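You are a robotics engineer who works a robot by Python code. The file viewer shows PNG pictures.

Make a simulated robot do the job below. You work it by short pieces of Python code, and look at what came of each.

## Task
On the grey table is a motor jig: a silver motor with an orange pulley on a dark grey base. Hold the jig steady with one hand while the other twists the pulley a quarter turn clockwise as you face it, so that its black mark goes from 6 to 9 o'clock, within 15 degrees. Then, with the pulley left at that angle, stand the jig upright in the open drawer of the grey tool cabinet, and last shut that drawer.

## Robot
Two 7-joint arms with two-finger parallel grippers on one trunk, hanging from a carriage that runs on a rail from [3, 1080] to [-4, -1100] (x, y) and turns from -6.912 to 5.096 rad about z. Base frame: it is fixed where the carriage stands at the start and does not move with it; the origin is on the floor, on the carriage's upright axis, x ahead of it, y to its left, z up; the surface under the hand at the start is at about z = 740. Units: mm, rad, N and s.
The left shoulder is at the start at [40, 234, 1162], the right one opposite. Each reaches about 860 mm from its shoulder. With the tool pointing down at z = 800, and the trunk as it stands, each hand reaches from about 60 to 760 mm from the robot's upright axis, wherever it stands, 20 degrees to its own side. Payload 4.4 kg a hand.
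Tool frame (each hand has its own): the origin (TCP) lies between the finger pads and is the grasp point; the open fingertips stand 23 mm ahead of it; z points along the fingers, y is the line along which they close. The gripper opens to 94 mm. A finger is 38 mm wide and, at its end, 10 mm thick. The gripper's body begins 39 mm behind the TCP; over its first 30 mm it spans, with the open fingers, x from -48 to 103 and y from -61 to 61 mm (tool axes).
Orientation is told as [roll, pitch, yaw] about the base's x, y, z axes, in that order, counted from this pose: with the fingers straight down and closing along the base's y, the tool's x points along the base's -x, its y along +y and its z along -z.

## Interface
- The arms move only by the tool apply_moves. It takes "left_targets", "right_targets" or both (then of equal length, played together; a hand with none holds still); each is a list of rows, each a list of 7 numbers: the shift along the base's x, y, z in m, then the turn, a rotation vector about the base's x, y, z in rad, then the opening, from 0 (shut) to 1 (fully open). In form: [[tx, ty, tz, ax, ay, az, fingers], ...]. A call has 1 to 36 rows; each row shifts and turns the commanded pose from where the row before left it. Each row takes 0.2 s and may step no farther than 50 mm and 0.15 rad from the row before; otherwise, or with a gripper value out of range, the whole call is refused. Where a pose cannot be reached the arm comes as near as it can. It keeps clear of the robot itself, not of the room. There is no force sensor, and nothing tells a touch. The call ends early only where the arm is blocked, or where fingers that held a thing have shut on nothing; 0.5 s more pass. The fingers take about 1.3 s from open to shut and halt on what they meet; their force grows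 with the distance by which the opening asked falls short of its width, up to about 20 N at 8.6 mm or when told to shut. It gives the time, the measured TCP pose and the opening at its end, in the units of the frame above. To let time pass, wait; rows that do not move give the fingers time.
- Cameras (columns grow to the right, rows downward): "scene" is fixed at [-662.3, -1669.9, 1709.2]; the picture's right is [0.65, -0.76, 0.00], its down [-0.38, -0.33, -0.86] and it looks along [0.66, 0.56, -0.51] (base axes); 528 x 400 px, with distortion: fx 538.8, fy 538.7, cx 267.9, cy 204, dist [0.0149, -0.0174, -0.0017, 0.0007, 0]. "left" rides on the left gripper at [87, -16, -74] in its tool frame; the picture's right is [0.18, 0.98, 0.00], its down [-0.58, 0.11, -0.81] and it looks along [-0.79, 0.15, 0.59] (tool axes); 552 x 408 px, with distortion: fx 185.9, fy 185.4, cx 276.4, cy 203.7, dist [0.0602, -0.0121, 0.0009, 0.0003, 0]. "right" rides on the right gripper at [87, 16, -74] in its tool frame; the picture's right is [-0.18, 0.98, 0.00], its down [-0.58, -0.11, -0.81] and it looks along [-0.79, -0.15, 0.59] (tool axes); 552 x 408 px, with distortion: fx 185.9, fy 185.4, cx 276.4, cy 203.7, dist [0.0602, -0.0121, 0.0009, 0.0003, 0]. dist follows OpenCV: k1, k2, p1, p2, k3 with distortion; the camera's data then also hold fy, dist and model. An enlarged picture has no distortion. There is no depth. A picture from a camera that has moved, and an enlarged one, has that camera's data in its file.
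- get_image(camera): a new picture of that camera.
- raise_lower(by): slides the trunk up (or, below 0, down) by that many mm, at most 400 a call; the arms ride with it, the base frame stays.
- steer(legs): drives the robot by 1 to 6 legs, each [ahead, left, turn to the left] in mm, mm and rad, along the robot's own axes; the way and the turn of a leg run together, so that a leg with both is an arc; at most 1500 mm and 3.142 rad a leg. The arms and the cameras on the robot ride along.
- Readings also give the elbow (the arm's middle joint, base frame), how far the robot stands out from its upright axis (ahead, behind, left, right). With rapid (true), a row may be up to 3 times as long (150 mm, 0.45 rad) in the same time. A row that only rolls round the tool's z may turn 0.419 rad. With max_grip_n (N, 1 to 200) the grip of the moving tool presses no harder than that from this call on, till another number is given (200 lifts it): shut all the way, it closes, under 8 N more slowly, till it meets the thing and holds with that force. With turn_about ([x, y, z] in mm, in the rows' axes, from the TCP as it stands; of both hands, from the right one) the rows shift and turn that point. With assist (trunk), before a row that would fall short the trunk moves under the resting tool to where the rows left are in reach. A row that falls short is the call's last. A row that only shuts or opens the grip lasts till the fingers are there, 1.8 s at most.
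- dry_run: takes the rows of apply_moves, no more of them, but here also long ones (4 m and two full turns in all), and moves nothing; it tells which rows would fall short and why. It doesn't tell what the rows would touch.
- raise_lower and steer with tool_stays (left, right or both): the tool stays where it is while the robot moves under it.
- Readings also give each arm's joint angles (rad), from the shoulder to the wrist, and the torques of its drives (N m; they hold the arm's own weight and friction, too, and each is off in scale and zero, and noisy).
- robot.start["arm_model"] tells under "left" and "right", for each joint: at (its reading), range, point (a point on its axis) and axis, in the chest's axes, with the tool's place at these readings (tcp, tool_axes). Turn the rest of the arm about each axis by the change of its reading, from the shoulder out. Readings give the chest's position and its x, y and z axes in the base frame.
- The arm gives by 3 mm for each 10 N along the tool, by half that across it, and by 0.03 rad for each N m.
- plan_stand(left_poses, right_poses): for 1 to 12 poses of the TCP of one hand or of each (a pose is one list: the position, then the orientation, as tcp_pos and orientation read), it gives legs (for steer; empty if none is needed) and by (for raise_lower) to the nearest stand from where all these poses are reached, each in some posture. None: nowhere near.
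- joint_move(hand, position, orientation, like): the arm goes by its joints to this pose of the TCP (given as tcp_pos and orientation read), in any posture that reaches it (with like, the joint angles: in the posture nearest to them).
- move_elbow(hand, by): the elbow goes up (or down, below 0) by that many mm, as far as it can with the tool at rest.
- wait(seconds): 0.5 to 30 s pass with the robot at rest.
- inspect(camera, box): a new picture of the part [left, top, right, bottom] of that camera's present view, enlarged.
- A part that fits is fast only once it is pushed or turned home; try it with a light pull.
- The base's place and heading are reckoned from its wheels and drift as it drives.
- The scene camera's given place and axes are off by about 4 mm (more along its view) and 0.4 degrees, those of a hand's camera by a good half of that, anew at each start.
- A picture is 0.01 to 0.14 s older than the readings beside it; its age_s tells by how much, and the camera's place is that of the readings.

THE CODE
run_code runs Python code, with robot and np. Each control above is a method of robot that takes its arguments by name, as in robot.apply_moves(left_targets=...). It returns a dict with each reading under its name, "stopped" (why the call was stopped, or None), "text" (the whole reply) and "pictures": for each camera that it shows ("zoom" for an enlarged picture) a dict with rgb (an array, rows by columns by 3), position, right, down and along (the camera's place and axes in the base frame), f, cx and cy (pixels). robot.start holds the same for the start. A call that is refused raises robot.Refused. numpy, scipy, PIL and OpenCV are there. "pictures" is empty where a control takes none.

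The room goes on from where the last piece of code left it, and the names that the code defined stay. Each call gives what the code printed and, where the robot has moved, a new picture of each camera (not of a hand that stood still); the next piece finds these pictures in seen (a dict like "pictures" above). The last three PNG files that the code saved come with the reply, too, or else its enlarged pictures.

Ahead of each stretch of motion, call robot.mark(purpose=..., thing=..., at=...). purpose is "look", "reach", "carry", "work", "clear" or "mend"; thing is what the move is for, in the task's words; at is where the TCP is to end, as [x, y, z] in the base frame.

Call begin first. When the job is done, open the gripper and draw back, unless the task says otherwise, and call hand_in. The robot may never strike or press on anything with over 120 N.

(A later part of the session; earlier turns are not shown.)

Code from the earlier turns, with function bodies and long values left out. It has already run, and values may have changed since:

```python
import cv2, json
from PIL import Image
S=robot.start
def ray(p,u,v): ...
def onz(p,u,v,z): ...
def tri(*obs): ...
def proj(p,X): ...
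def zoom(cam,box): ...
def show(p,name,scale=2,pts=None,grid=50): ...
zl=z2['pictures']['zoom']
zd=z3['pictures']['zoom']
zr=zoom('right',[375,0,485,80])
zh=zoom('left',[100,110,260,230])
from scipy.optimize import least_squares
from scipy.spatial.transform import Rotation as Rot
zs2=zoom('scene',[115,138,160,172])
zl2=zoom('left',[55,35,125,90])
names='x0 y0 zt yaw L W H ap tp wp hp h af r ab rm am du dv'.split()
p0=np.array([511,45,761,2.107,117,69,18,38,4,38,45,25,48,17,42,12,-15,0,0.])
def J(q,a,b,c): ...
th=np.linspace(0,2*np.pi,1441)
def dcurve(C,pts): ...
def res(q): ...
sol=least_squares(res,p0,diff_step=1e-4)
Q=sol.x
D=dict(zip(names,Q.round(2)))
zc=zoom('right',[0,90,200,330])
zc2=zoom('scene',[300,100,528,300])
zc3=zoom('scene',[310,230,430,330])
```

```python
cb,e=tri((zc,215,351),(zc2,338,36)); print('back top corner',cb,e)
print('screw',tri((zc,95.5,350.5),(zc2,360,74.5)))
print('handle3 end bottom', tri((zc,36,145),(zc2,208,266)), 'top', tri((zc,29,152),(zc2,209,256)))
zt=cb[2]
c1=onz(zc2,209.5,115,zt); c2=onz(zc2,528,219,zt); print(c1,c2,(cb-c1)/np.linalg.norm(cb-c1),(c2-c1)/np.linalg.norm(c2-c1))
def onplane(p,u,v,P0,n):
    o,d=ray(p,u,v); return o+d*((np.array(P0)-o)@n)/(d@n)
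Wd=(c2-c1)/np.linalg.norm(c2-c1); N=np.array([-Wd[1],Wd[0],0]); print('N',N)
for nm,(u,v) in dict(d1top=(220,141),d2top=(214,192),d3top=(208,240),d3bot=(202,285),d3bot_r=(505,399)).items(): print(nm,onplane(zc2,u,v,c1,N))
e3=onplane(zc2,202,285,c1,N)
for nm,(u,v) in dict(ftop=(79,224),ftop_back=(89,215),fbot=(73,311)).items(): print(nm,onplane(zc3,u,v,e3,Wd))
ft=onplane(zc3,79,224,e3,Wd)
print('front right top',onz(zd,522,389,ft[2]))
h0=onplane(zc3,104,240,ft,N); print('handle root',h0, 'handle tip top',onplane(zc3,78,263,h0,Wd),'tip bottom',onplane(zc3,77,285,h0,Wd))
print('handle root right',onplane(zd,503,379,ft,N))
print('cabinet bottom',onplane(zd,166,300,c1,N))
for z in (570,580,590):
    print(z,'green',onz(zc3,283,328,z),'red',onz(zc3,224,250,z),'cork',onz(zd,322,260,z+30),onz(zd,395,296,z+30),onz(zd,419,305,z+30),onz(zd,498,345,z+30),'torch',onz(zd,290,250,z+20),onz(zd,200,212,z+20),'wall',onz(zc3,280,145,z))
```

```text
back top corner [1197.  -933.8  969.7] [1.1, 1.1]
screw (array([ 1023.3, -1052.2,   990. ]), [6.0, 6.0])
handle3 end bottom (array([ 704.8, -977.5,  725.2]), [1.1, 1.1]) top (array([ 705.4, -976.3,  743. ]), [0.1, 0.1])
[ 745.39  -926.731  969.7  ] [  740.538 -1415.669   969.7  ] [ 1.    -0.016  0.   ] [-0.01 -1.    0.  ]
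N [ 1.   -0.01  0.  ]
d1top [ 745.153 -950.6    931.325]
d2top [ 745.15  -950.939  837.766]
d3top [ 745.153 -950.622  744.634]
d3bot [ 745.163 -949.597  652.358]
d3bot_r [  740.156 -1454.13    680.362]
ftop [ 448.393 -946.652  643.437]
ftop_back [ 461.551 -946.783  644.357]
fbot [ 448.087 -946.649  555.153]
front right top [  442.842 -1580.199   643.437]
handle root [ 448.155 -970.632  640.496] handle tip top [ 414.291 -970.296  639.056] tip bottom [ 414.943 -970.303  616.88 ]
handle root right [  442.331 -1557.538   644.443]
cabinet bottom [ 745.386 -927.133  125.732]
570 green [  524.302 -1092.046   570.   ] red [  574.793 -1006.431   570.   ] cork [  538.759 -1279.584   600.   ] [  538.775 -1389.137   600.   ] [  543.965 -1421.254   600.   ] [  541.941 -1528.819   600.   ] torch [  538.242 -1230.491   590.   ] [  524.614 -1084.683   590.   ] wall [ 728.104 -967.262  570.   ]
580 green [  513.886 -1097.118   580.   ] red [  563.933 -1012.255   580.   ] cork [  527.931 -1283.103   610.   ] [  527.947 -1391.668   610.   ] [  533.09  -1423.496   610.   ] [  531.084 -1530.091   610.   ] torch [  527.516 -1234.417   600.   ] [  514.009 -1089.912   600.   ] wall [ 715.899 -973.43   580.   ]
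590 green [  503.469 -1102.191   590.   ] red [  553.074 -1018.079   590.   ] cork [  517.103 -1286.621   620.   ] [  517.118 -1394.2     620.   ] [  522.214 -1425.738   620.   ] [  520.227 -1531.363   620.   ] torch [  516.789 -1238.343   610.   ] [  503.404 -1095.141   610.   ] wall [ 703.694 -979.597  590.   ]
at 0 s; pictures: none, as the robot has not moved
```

```python
from scipy.spatial.transform import Slerp
from scipy.interpolate import PchipInterpolator
R0=np.diag([-1.,1,-1])
def Rof(o): return Rot.from_euler('xyz',o).as_matrix()@R0
def oof(R): return Rot.from_matrix(R@R0.T).as_euler('xyz')
def Rxz(x,z):
    z=np.array(z,float); z/=np.linalg.norm(z); x=np.array(x,float); x=x-z*(x@z); x/=np.linalg.norm(x); return np.stack([x,np.cross(z,x),z],1)
UP=np.array([0,0,1.])
cmd={h:[np.array(S[h+'_tcp_pos']),Rof(S[h+'_orientation']),1.0] for h in ('left','right')}
def ease(t): return t*t*(3-2*t)
def bez(P,s):
    P=[np.array(p,float) for p in P]
    while len(P)>1: P=[(1-s)*a+s*b for a,b in zip(P[:-1],P[1:])]
    return P[0]
def seg(start,ctrl,R1,g1,n,rs=(0,1),gs=(0,1),f=ease):
    p0,Ra,g0=start; rv=Rot.from_matrix(R1@Ra.T).as_rotvec(); out=[]
    for i in range(1,n+1):
        t=i/n; s=f(t); sr=f(np.clip((t-rs[0])/(rs[1]-rs[0]),0,1)); sg=np.clip((t-gs[0])/(gs[1]-gs[0]),0,1)
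        out.append([bez([p0]+list(ctrl),s),Rot.from_rotvec(rv*sr).as_matrix()@Ra,g0+(g1-g0)*sg])
    return out
def rows(start,path):
    out=[]; p,R,_=start
    for q,Rq,g in path:
        out.append([float(v) for v in list((q-p)/1000)+list(Rot.from_matrix(Rq@R.T).as_rotvec())+[min(1,max(0,g))]]); p,R=q,Rq
    return out
def mk(L,Rr):
    kw={}
    if L: kw['left_targets']=rows(cmd['left'],L)
    if Rr: kw['right_targets']=rows(cmd['right'],Rr)
    return kw
def dry(L=None,Rr=None):
    kw=mk(L,Rr)
    for k,v in kw.items():
        v=np.array(v); print(k,len(v),'max step',np.linalg.norm(v[:,:3],axis=1).max().round(4),np.linalg.norm(v[:,3:6],axis=1).max().round(3))
    r=robot.dry_run(**kw); print(r['text']); return r
def go(L=None,Rr=None,**k):
    global last
    last=robot.apply_moves(**mk(L,Rr),**k)
    if L: cmd['left']=list(L[-1])
    if Rr: cmd['right']=list(Rr[-1])
    print('stopped:',last['stopped'],'t',last['time_s'])
    for h in ('left','right'):
        print(h,last[h+'_tcp_pos'],'err',(np.array(last[h+'_tcp_pos'])-cmd[h][0]).round(1),Rot.from_matrix(Rof(last[h+'_orientation'])@cmd[h][1].T).as_rotvec().round(3),'w',last[h+'_gripper_width'],'q',last[h+'_joint angles'],'elbow',last[h+'_elbow'],'tau',last[h+'_joint torques'])
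    return last
def frame(Dd):
    A=np.array([np.cos(Dd['yaw']),np.sin(Dd['yaw']),0]); B=np.array([A[1],-A[0],0]); O=np.array([Dd['x0'],Dd['y0'],Dd['zt']]); return O,A,B
D=dict(zip(names,Q)); O,A,B=frame(D)
tau=np.radians(25)
RR=Rxz(-A,np.sin(tau)*A-np.cos(tau)*UP)
PR=O-28*A+UP*(-18+3+28.9)
def leftpose(phi,back=0,e=2.5,lat=0,aedge=38.7):
    phi=np.radians(phi); z=-(np.cos(phi)*UP+np.sin(phi)*B); R=Rxz(A,z)
    return O+A*(aedge+19)+UP*D['h']-z*(23-e+back)+R[:,1]*lat, R
pl,RL=leftpose(43,back=60)
pr=PR-RR[:,2]*55
print(pl,oof(RL),pr,oof(RR))
L1=seg(cmd['left'],[pl-RL[:,2]*70,pl],RL,42/94,24)
R1=seg(cmd['right'],[pr-RR[:,2]*80,pr],RR,1,24)
r=dry(L1,R1); print({k:v for k,v in r.items() if k not in('text','pictures')})
Lx=L1+[[*leftpose(43),.4]]+[[*leftpose(p),.36] for p in np.linspace(43,-47,10)[1:]]+[[*leftpose(-47,back=60),.45]]
Rx=R1+[[PR,RR,.73]]*11
r=dry(Lx,Rx)
```

```text
[529.635 120.746 840.204] [-0.75   0.    -1.031] [538.491  -0.928 822.05 ] [ 0.    -0.436  2.11 ]
left_targets 24 max step 0.0199 0.078
right_targets 24 max step 0.0207 0.133
every row is in reach
{'stopped': None, 'every row is in reach': ''}
left_targets 35 max step 0.06 0.175
right_targets 35 max step 0.055 0.133
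every row is in reach
at 0 s; pictures: scene
```

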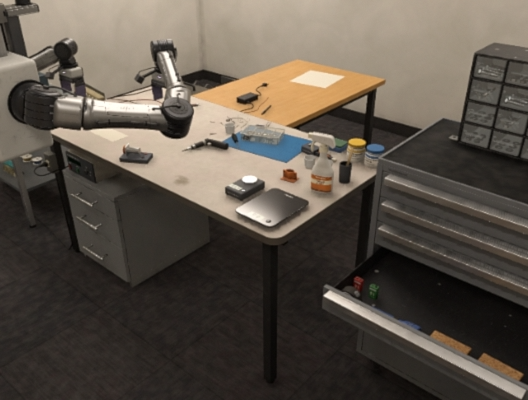

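```python
robot.mark(purpose='reach',thing='motor jig',at=[float(v) for v in PR])
r=go(L1,R1)
```

```text
stopped: None t 5.3
left [529.5, 120.7, 840.5] err [-0.1 -0.   0.3] [0.    0.003 0.003] w 41.9 q [0.993, 0.387, -1.08, 1.157, 1.702, -1.827, -0.297] elbow [346.6, 349.2, 976.1] tau [26.34, 0.43, 5.12, 3.66, 0.69, -0.07, 0.01]
right [540.4, 0.4, 821.5] err [ 1.9  1.3 -0.5] [-0.002 -0.001  0.001] w 94.1 q [1.101, 0.291, -1.36, 1.309, 1.52, -1.34, -1.187] elbow [372.5, -308.4, 1002.2] tau [27.8, -1.31, 4.75, 1.36, 0.6, 0.08, 0.18]
at 5 s; pictures: scene, right, left
```

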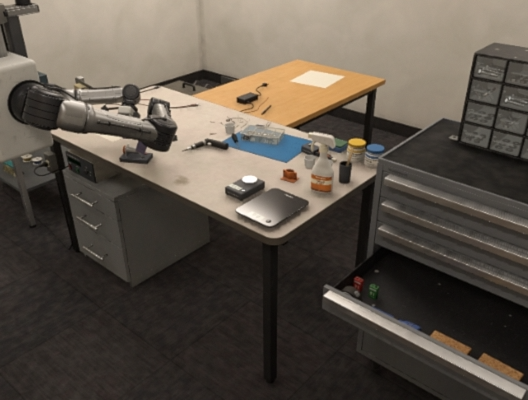

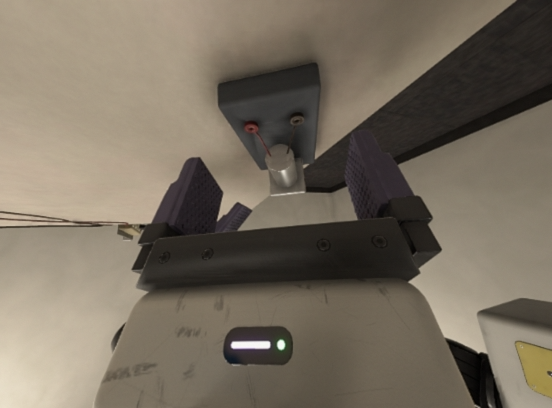

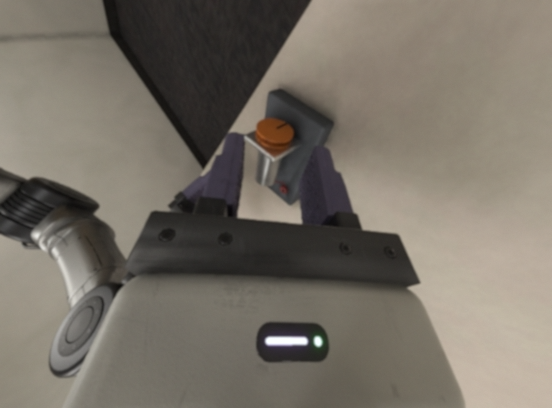

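```python
def wire(q):
    d=dict(zip(names,q)); L,W,H=d['L']/2,d['W']/2,d['H']; out=[]
    def box(a0,a1,b0,b1,c0,c1):
        for c in (c0,c1): out.append(J(q,np.array([a0,a1,a1,a0,a0]),np.array([b0,b0,b1,b1,b0]),c))
        for a in (a0,a1):
            for b in (b0,b1): out.append(J(q,a,b,np.array([c0,c1])))
    box(-L,L,-W,W,-H,0); box(d['ap']-d['tp'],d['ap'],-d['wp']/2,d['wp']/2,0,d['hp'])
    t=np.linspace(0,2*np.pi,61)
    for a,r in [(d['af'],d['r']),(d['ab'],d['r']),(d['am'],d['rm'])]: out.append(J(q,a,r*np.cos(t),d['h']+r*np.sin(t)))
    return out
def fingers(rd,h):
    p=np.array(rd[h+'_tcp_pos']); R=Rof(rd[h+'_orientation']); w=rd[h+'_gripper_width']/2; out=[]
    for s in (-1,1):
        out.append(p+np.array([[19,s*w,0],[19,s*w,23],[-19,s*w,23],[-19,s*w,0]])@R.T)
        out.append(p+np.array([[19,s*w,23],[19,s*(w+10),23],[19,s*(w+10),0]])@R.T)
        out.append(p+np.array([[-19,s*w,23],[-19,s*(w+10),23],[-19,s*(w+10),0]])@R.T)
    return out
def over(p,name,curves,scale=2):
    show(p,name,scale); im=np.array(Image.open(name))
    for C in curves:
        uv=((proj(p,C)+.5)*scale-.5)*16
        if np.abs(uv).max()<1e6: cv2.polylines(im,[uv.round().astype(np.int32)],False,(0,255,0),1,cv2.LINE_AA,4)
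    Image.fromarray(im).save(name)
rd1=last
r1=zoom('right',[170,50,390,215]); l1=zoom('left',[205,80,365,205])
over(r1,'a.png',wire(Q)+fingers(last,'right')); over(l1,'b.png',wire(Q)+fingers(last,'left'))
s1=zoom('scene',[80,70,200,180]); show(s1,'c.png')
```

```text
at 5 s; pictures: a.png, b.png, c.png
```

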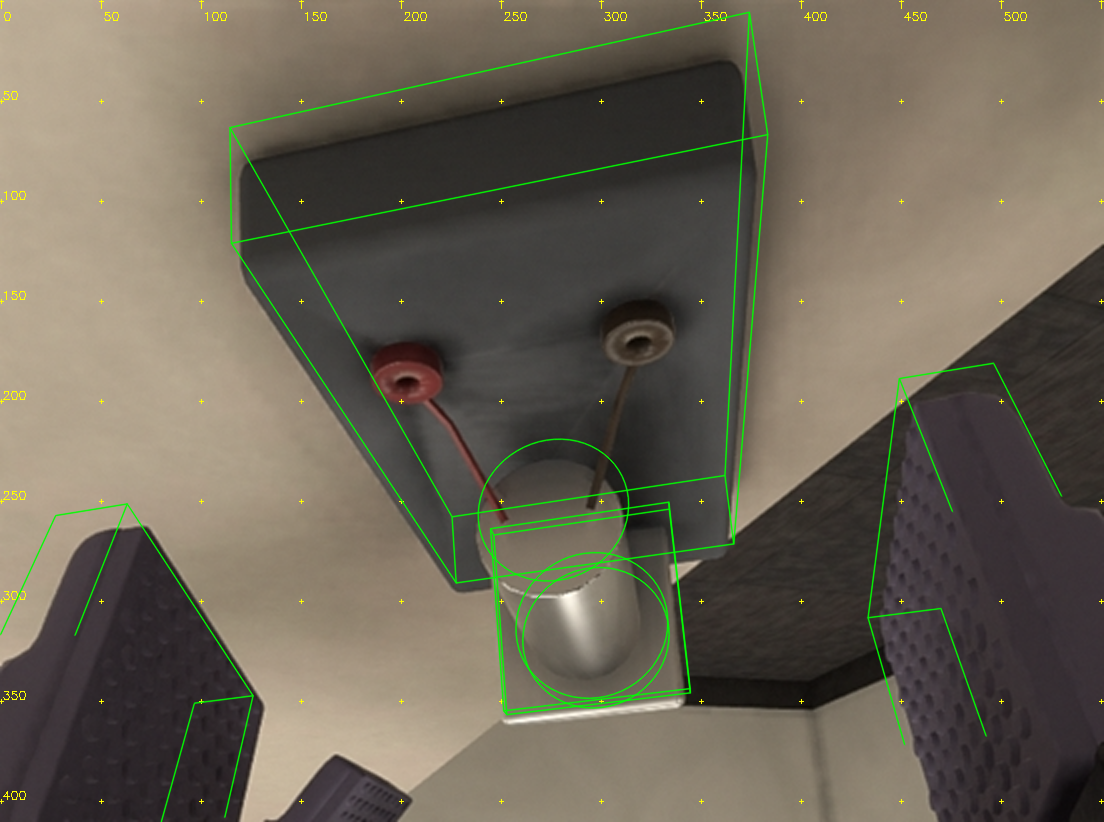

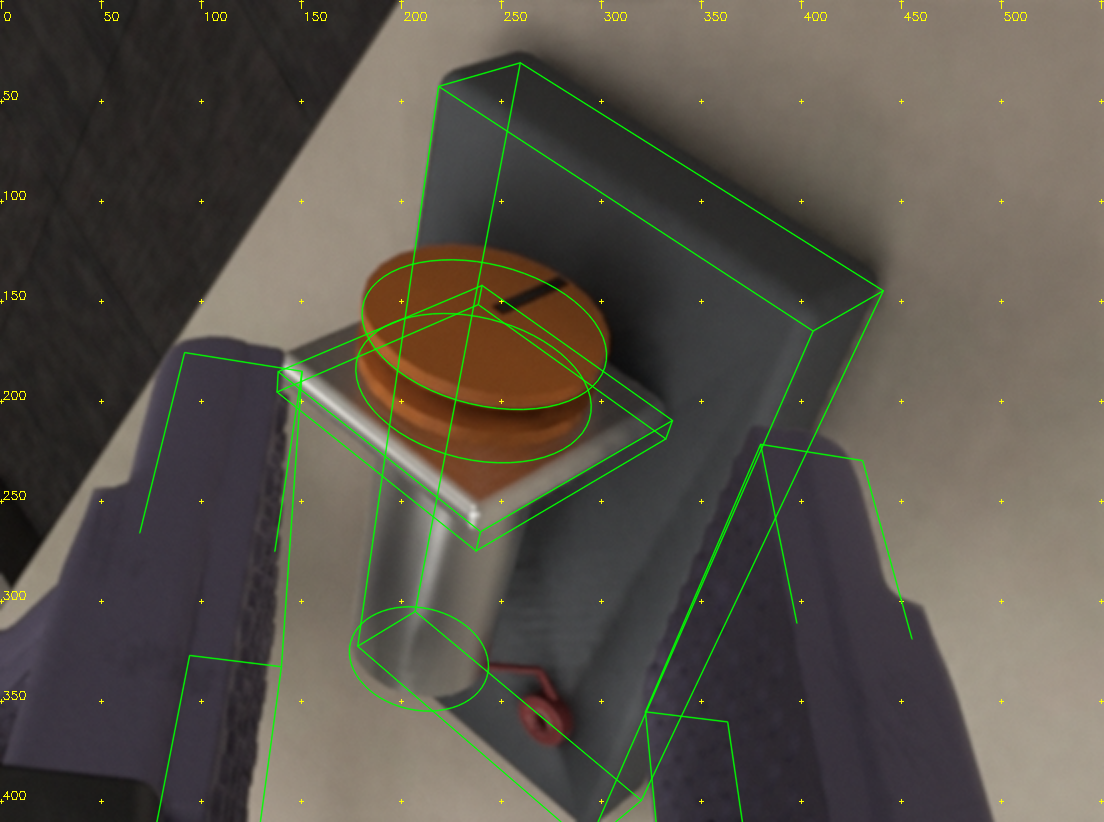

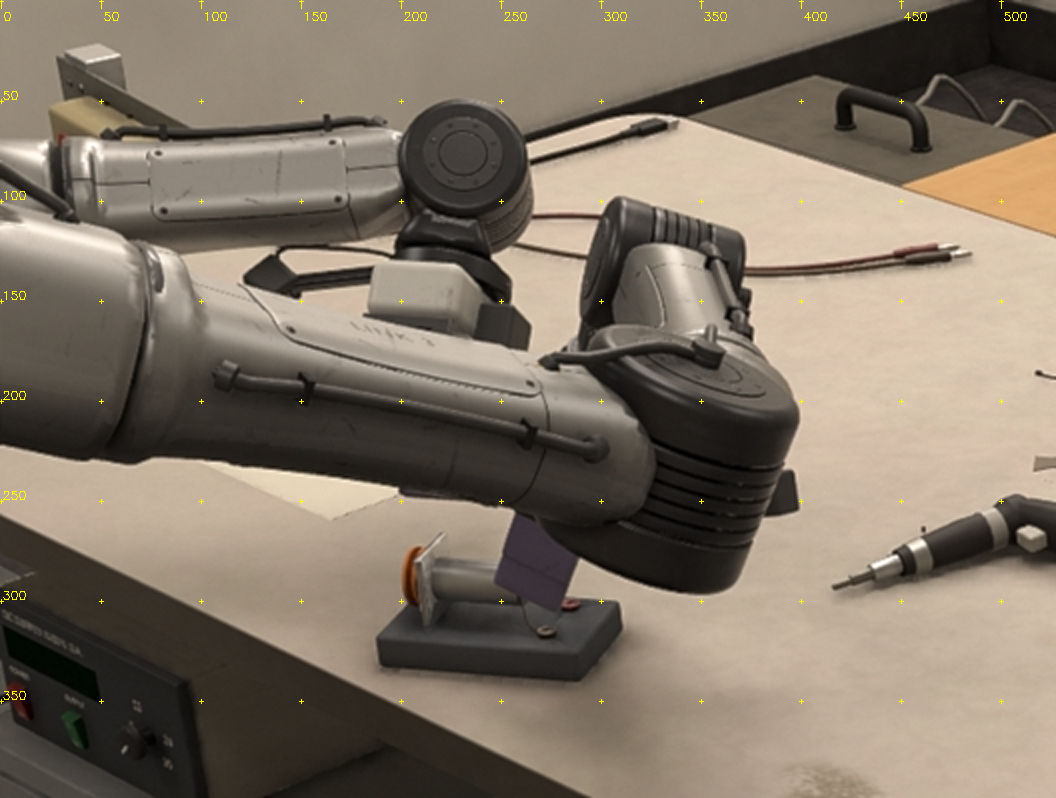

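```python
def corr(p,c):
    Rc=np.stack([p['right'],p['down'],p['along']],1); q=dict(p)
    q['position']=np.array(p['position'])+Rc@c[:3]; R2=Rc@Rot.from_rotvec(np.array(c[3:6])/1000).as_matrix()
    q['right'],q['down'],q['along']=R2[:,0],R2[:,1],R2[:,2]; return q
def dline(p,P1,P2,pts):
    a,b=proj(p,[P1,P2]); t=(b-a)/np.linalg.norm(b-a); e=np.array(pts)-a; return t[0]*e[:,1]-t[1]*e[:,0]
def fpt(rd,h,sx,sy,dl,tip):
    return np.array(rd[h+'_tcp_pos'])+Rof(rd[h+'_orientation'])@np.array([19*sx,sy*(rd[h+'_gripper_width']/2+dl),tip])
def res2(v):
    q=np.r_[v[:17],0,0]; d=dict(zip(names,q)); cl,cr,cs=v[17:23],v[23:29],v[29:35]; dl,tip,ra,rb,rc=v[35:40]
    R=[]
    def pt(p,X,uv,sig=0.4):
        k=np.dot(X-p['position'],p['along'])/p['f']; R.extend((proj(p,X)[0]-uv)*k/sig)
    def cv_(p,C,pts,sig=0.3):
        k=np.dot(C.mean(0)-p['position'],p['along'])/p['f']; R.extend(dcurve(proj(p,C),np.array(pts))*k/sig)
    Zs,Zl,Zl2,Zh,L1_,Zr,R1_=corr(zs2,cs),corr(zl,cl),corr(zl2,cl),corr(zh,cl),corr(l1,cl),corr(zr,cr),corr(r1,cr)
    L,W,H=d['L']/2,d['W']/2,d['H']; ap,ab_,w,hp=d['ap'],d['ap']-d['tp'],d['wp']/2,d['hp']
    for P,uv in [((L,-W,0),(46,233)),((-L,-W,0),(374,259)),((-L,W,0),(442,175)),((L,-W,-H),(53,281)),((-L,-W,-H),(380,305)),((-L,W,-H),(448,221)),((ap,-w,hp),(109,109)),((ab_,w,hp),(164,63)),((ap,-w,0),(125,217)),((ab_,-w,0),(136,218)),((ra,rb,rc),(361,178)),((ra,-rb,rc),(323.5,222))]: pt(Zs,J(q,*P),uv,.6)
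    for P,uv in [((L,-W,0),(277,50)),((-L,-W,0),(60,200)),((-L,W,0),(265,376)),((L,W,0),(464,272)),((L,-W,-H),(304,37)),((L,W,-H),(481,254)),((ra,rb,rc),(251.5,325)),((ra,-rb,rc),(144.5,228.5))]: pt(Zl,J(q,*P),uv,1)
    for P,uv in [((ap,-w,0),(241,55)),((ap,w,0),(461,294)),((ab_,-w,hp),(81,147)),((ab_,w,hp),(337,398)),((ap,w,hp),(351,389))]: pt(Zl2,J(q,*P),uv,1)
    pt(Zr,J(q,ra,rb,rc),(230,124.5),1)
    for P,uv in [((ra,rb,rc),(203,189)),((ra,-rb,rc),(318.5,169.5)),((-L,W,-H),(119,81)),((-L,-W,-H),(369,27)),((-L,W,0),(119,136)),((-L,-W,0),(378,85)),((L,W,0),(226,297)),((L,-W,0),(364,278)),((ap,w,hp),(250,362)),((ap,-w,hp),(342,353))]: pt(R1_,J(q,*P),uv,.5)
    for P,uv in [((ra,rb,rc),(269,359)),((L,-W,-H),(260,24)),((L,-W,0),(221,36)),((L,W,-H),(441,135)),((ap,-w,hp),(141,176)),((ap,w,0),(335,201)),((ab_,w,hp),(236,265))]: pt(L1_,J(q,*P),uv,.5)
    circ=lambda a,r: J(q,a,r*np.cos(th),d['h']+r*np.sin(th))
    cv_(Zl2,circ(d['af'],d['r']),[(215,123),(221,96),(248,83),(297,94),(340,124),(385,167),(425,220),(443,268),(434,303),(405,311),(350,292),(300,252),(255,205),(226,160)],.8)
    cv_(Zl2,circ(d['ab'],d['r']),[(183,145),(194,188),(223,232),(271,281),(320,313),(365,328)],.8)
    cv_(Zs,circ(d['af'],d['r']),[(89,140),(93,110),(101,92),(110,86),(93,168),(104,182)],.5)
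    cv_(Zs,circ(d['am'],d['rm']),[(286,112),(299.5,138),(273,145),(283,181),(276,122),(296,165)],.5)
    cv_(L1_,circ(d['af'],d['r']),[(180,148),(195,128),(225,121),(260,127),(290,145),(304,170),(290,191),(255,196),(215,185),(190,167)])
    cv_(R1_,circ(d['am'],d['rm']),[(277,229),(237,268),(272,298),(311,260)])
    for p,rd,h,sx,sy,uv in [(R1_,rd1,'right',1,-1,(73.5,263)),(R1_,rd1,'right',-1,-1,(131,353)),(R1_,rd1,'right',1,1,(454,200)),(R1_,rd1,'right',-1,1,(437,314)),
                            (L1_,rd1,'left',1,-1,(142,175)),(L1_,rd1,'left',1,1,(377,213)),(L1_,rd1,'left',-1,1,(320,344)),(Zh,S,'left',1,-1,(328,56)),(Zh,S,'left',-1,-1,(355,209))]:
        pt(p,fpt(rd,h,sx,sy,dl,tip),uv,.25)
    for c,s1_,s2_ in ((cl,2.3,4),(cr,2.3,4),(cs,5,7)): R.extend(c[:3]/s1_); R.extend(c[3:]/s2_)
    R+=[(dl-.5)/.5,(tip-22.7)/.5]
    return np.array(R)
v0=np.r_[Q[:17],np.zeros(18),.5,22.7,-35,19,4]
sol=least_squares(res2,v0,x_scale='jac'); V=sol.x
Q1=np.r_[V[:17],0,0]; print(dict(zip(names,map(float,Q1.round(3))))); CL,CR,CS=V[17:23],V[23:29],V[29:35]; print(CL,CR,CS,V[35:]); print(sol.fun.std(),np.abs(sol.fun).max())
over(corr(r1,CR),'a.png',wire(Q1)+fingers(last,'right')); over(corr(l1,CL),'b.png',wire(Q1)+fingers(last,'left')); over(corr(s1,CS),'c.png',wire(Q1)+fingers(last,'right'))
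```

```text
{'x0': 513.776, 'y0': 44.918, 'zt': 758.09, 'yaw': 2.107, 'L': 118.924, 'W': 69.049, 'H': 18.207, 'ap': 36.493, 'tp': 3.525, 'wp': 39.309, 'hp': 42.176, 'h': 22.85, 'af': 47.466, 'r': 16.869, 'ab': 38.552, 'rm': 12.47, 'am': -17.372, 'du': 0.0, 'dv': 0.0}
[ 1.292  2.252 -0.319 -1.783  2.883  3.678] [-1.382 -1.132 -4.045  1.481 -1.314  1.106] [-0.755  0.887 -1.22  -1.956  1.835  0.872] [  1.158  22.908 -35.679  17.929   3.797]
1.0401453387095363 5.6575068682796275
at 5 s; pictures: a.png, b.png, c.png
```

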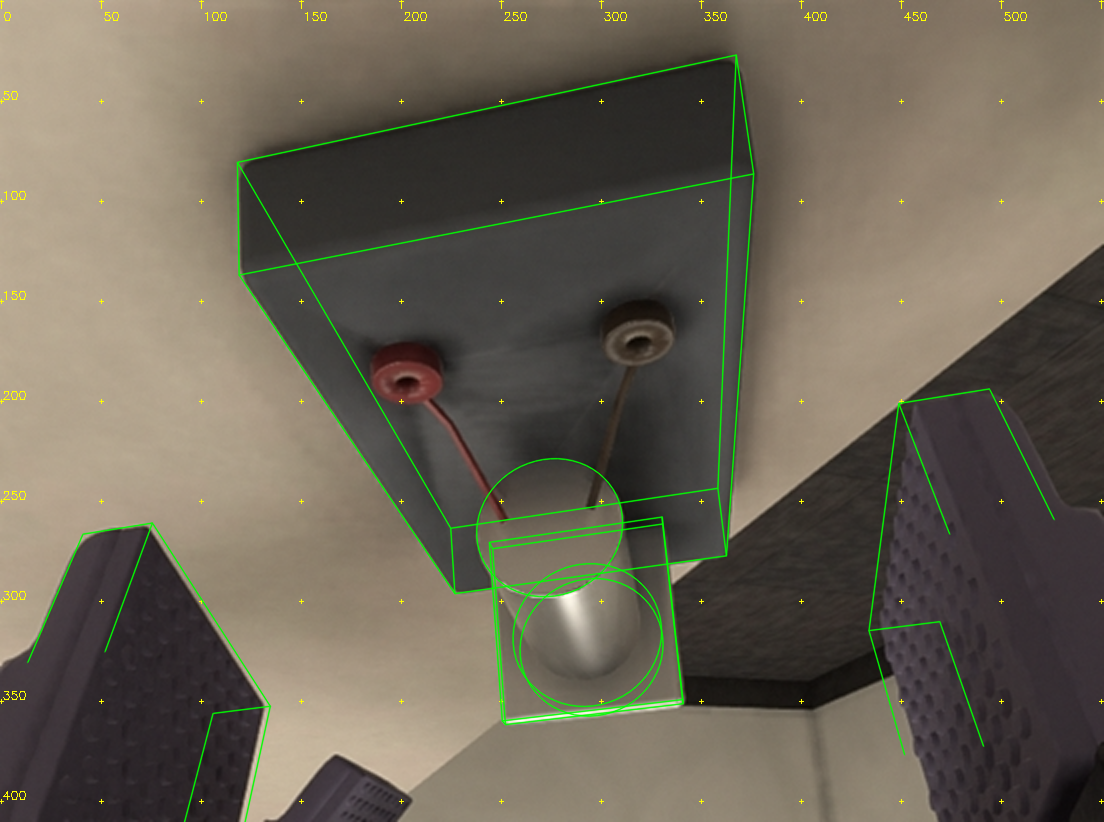

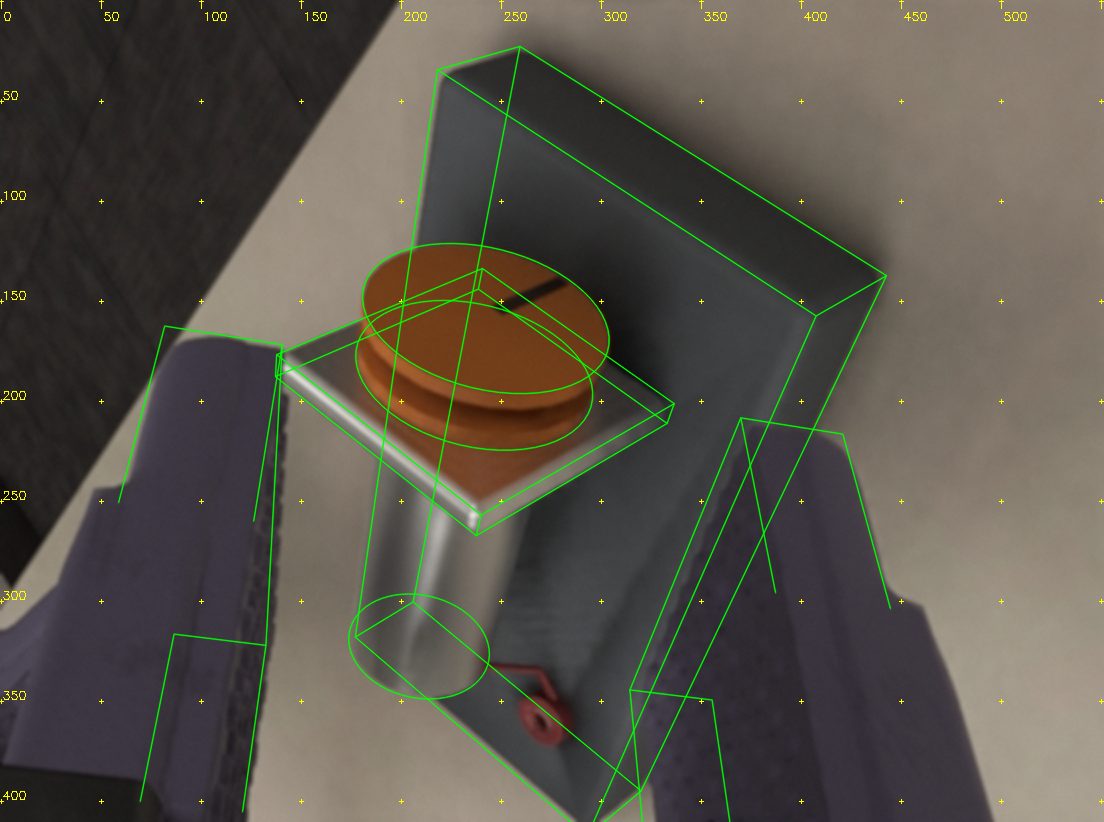

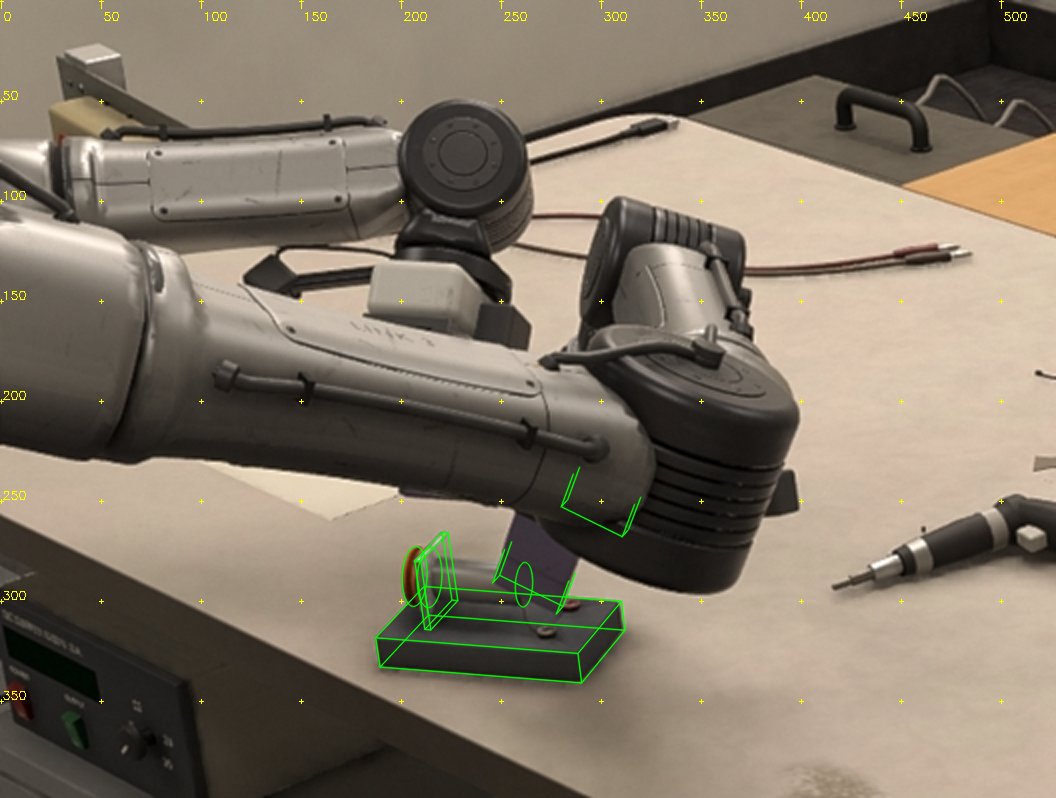

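```python
D=dict(zip(names,Q1)); O,A,B=frame(D)
def sync(h,w=1.0,rot=True):
    cmd[h][0]=cmd[h][0]*(1-w)+w*np.array(last[h+'_tcp_pos'])
    if rot:
        rv=Rot.from_matrix(Rof(last[h+'_orientation'])@cmd[h][1].T).as_rotvec(); cmd[h][1]=Rot.from_rotvec(rv*w).as_matrix()@cmd[h][1]
sync('left',rot=False); sync('right',rot=False)
RR=Rxz(-A,np.sin(tau)*A-np.cos(tau)*UP); PR=O-27*A+UP*(-18.2+2.5+28.9)
pl,RL=leftpose(43,back=12,aedge=39)
R2=seg(cmd['right'],[PR],RR,82/94,8)
R2+=seg(R2[-1],[PR],RR,55/94,3)
L2=seg(cmd['left'],[pl],RL,42/94,11)
L2+=[L2[-1]]; R2+=[[PR,RR,0]]
robot.mark(purpose='reach',thing='motor jig',at=[float(v) for v in PR])
r=go(L2,R2)
rd2=last
r2=zoom('right',[170,90,410,270]); l2=zoom('left',[195,70,385,215]); s2=zoom('scene',[100,120,170,175])
over(corr(r2,CR),'a.png',wire(Q1)+fingers(last,'left')); over(corr(l2,CL),'b.png',wire(Q1)+fingers(last,'left')); over(corr(s2,CS),'c.png',wire(Q1)+fingers(last,'left'))
```

```text
stopped: None t 8.2
left [503.5, 105.3, 803.7] err [ 0.3 -0.8 -1. ] [ 0.002  0.002 -0.002] w 41.9 q [0.922, 0.386, -1.098, 1.21, 1.663, -1.766, -0.288] elbow [335.1, 351.3, 956.4] tau [25.76, 1.04, 5.43, 4.18, 0.74, -0.14, -0.05]
right [525.7, 20.3, 772.4] err [-1.9 -1.4  1.1] [-0.001 -0.001  0.001] w 70.0 q [1.031, 0.236, -1.384, 1.241, 1.464, -1.272, -1.204] elbow [360.6, -290.3, 975.2] tau [26.6, -2.55, 4.0, 1.32, 0.54, 0.01, 0.19]
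at 8 s; pictures: scene, right, left, a.png, b.png, c.png
```

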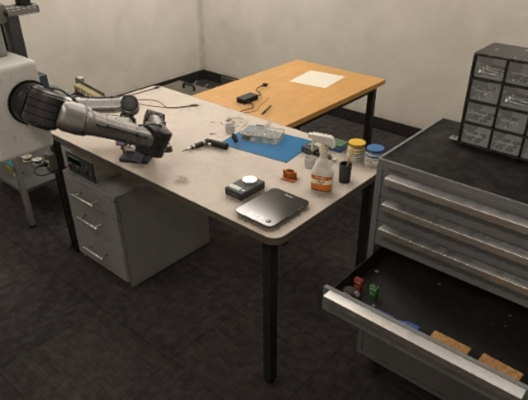

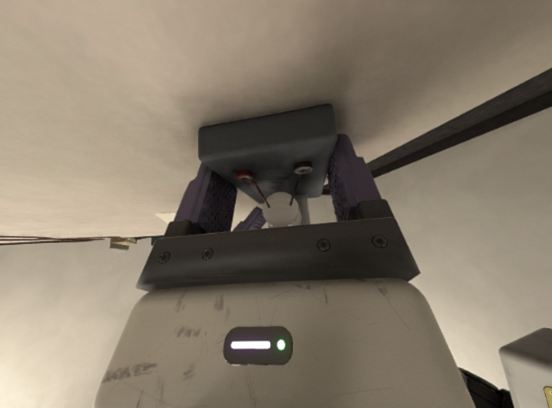

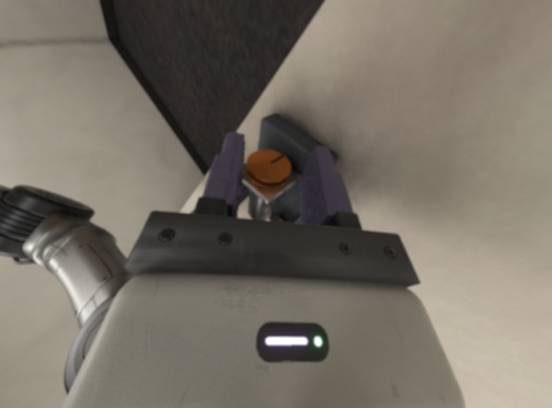

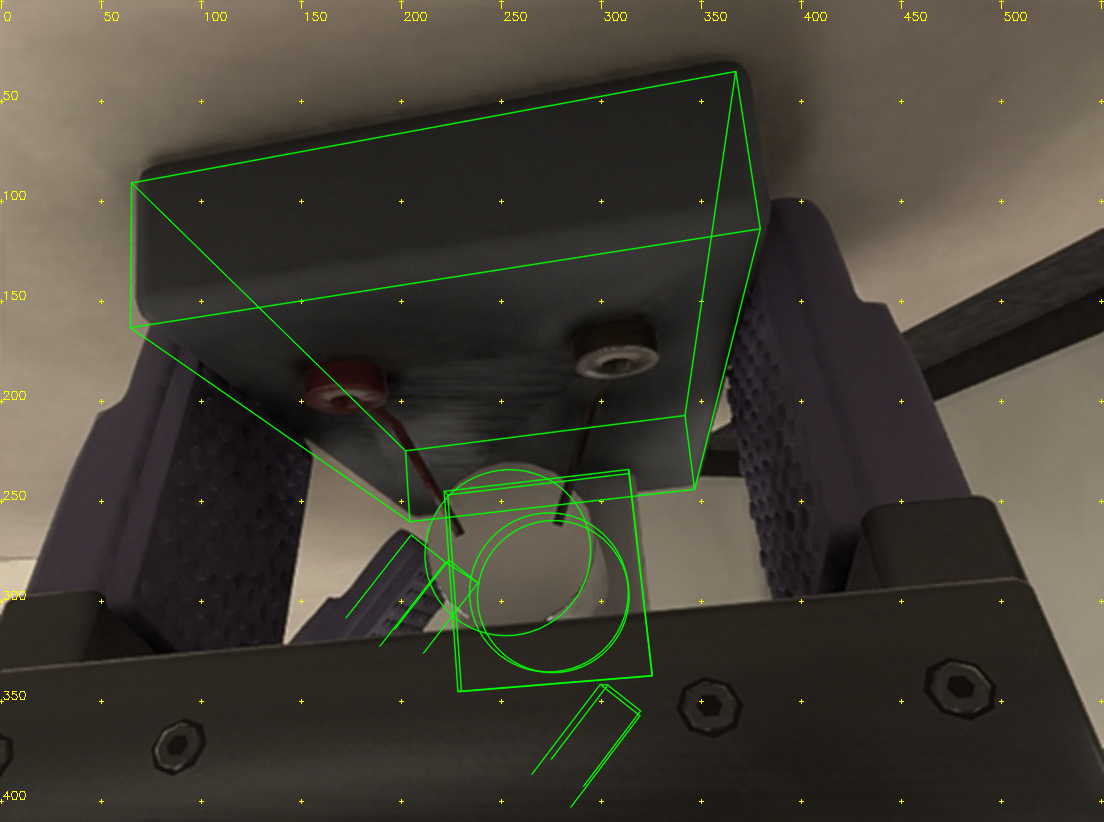

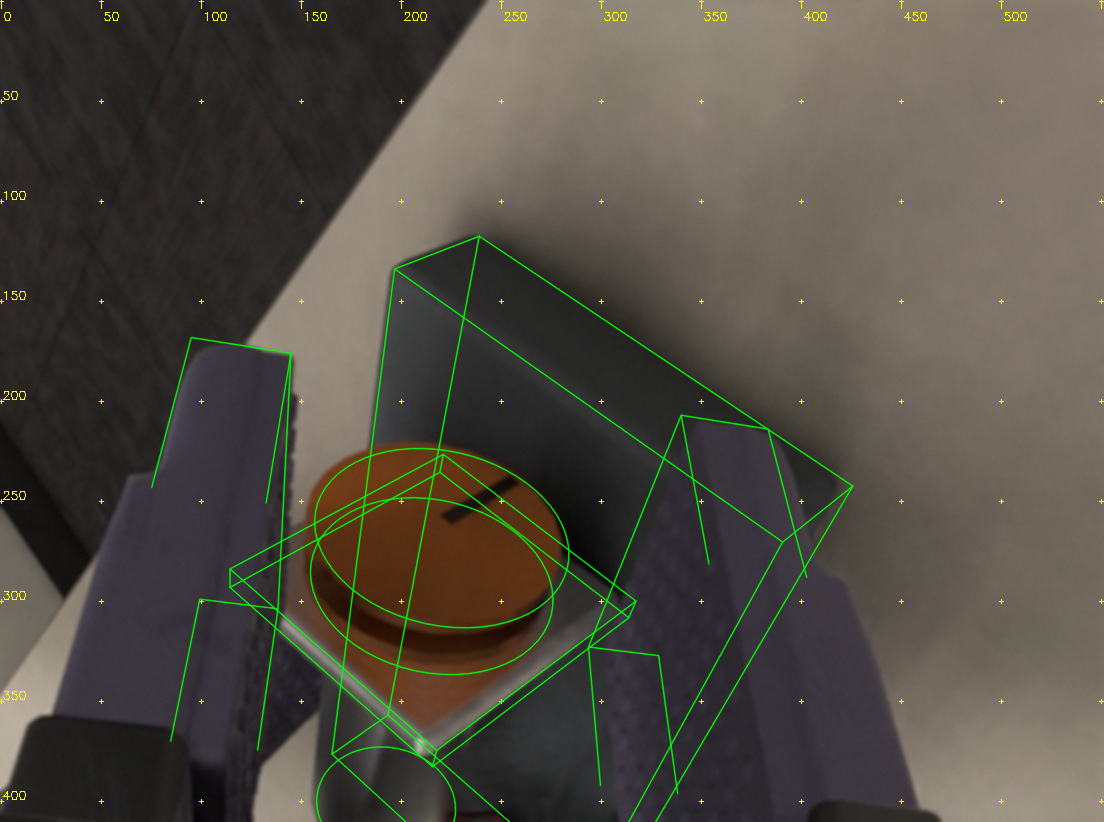

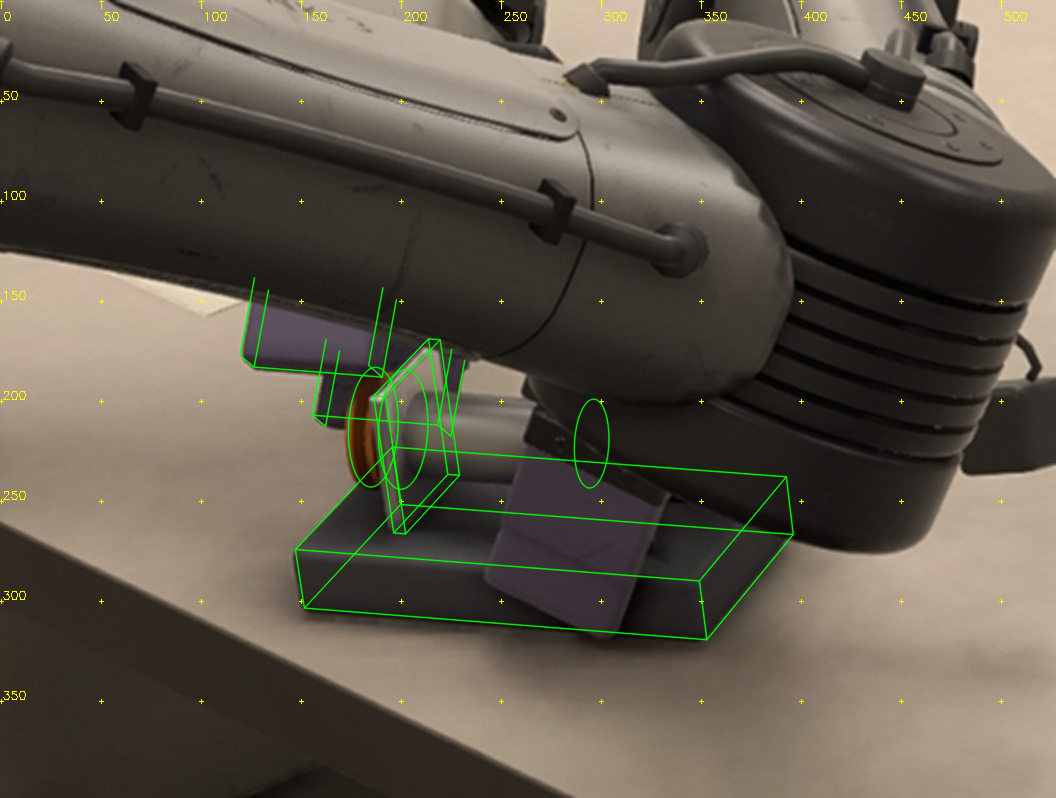

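```python
for h,lst in (('left',[(zh,S),(l1,rd1),(l2,rd2)]),('right',[(zr,S),(r1,rd1),(r2,rd2)])):
    for p,rd in lst:
        R=Rof(rd[h+'_orientation']); print(h,R.T@(p['position']-np.array(rd[h+'_tcp_pos'])),R.T@p['along'],R.T@p['right'])
l2b=zoom('left',[215,115,345,215]); show(l2b,'a.png',scale=3,grid=25)
g=dict(r2); g['rgb']=np.clip(r2['rgb'].astype(float)*1.8,0,255).astype(np.uint8); show(g,'b.png')
s2b=zoom('scene',[108,135,148,165]); show(s2b,'c.png')
```

```text
left [ 86.192 -18.587 -73.495] [-0.793  0.149  0.591] [ 0.183  0.983 -0.001]
left [ 85.411 -16.422 -72.09 ] [-0.792  0.15   0.592] [ 0.184  0.983 -0.003]
left [ 86.835 -15.863 -73.482] [-0.793  0.147  0.591] [ 0.183  0.983 -0.   ]
right [ 84.962  15.715 -76.97 ] [-0.792 -0.148  0.592] [-0.183  0.983  0.001]
right [ 85.586  18.241 -74.937] [-0.792 -0.149  0.593] [-0.184  0.983  0.001]
right [ 87.597  16.486 -73.786] [-0.792 -0.151  0.591] [-0.187  0.982  0.001]
at 8 s; pictures: a.png, b.png, c.png
```

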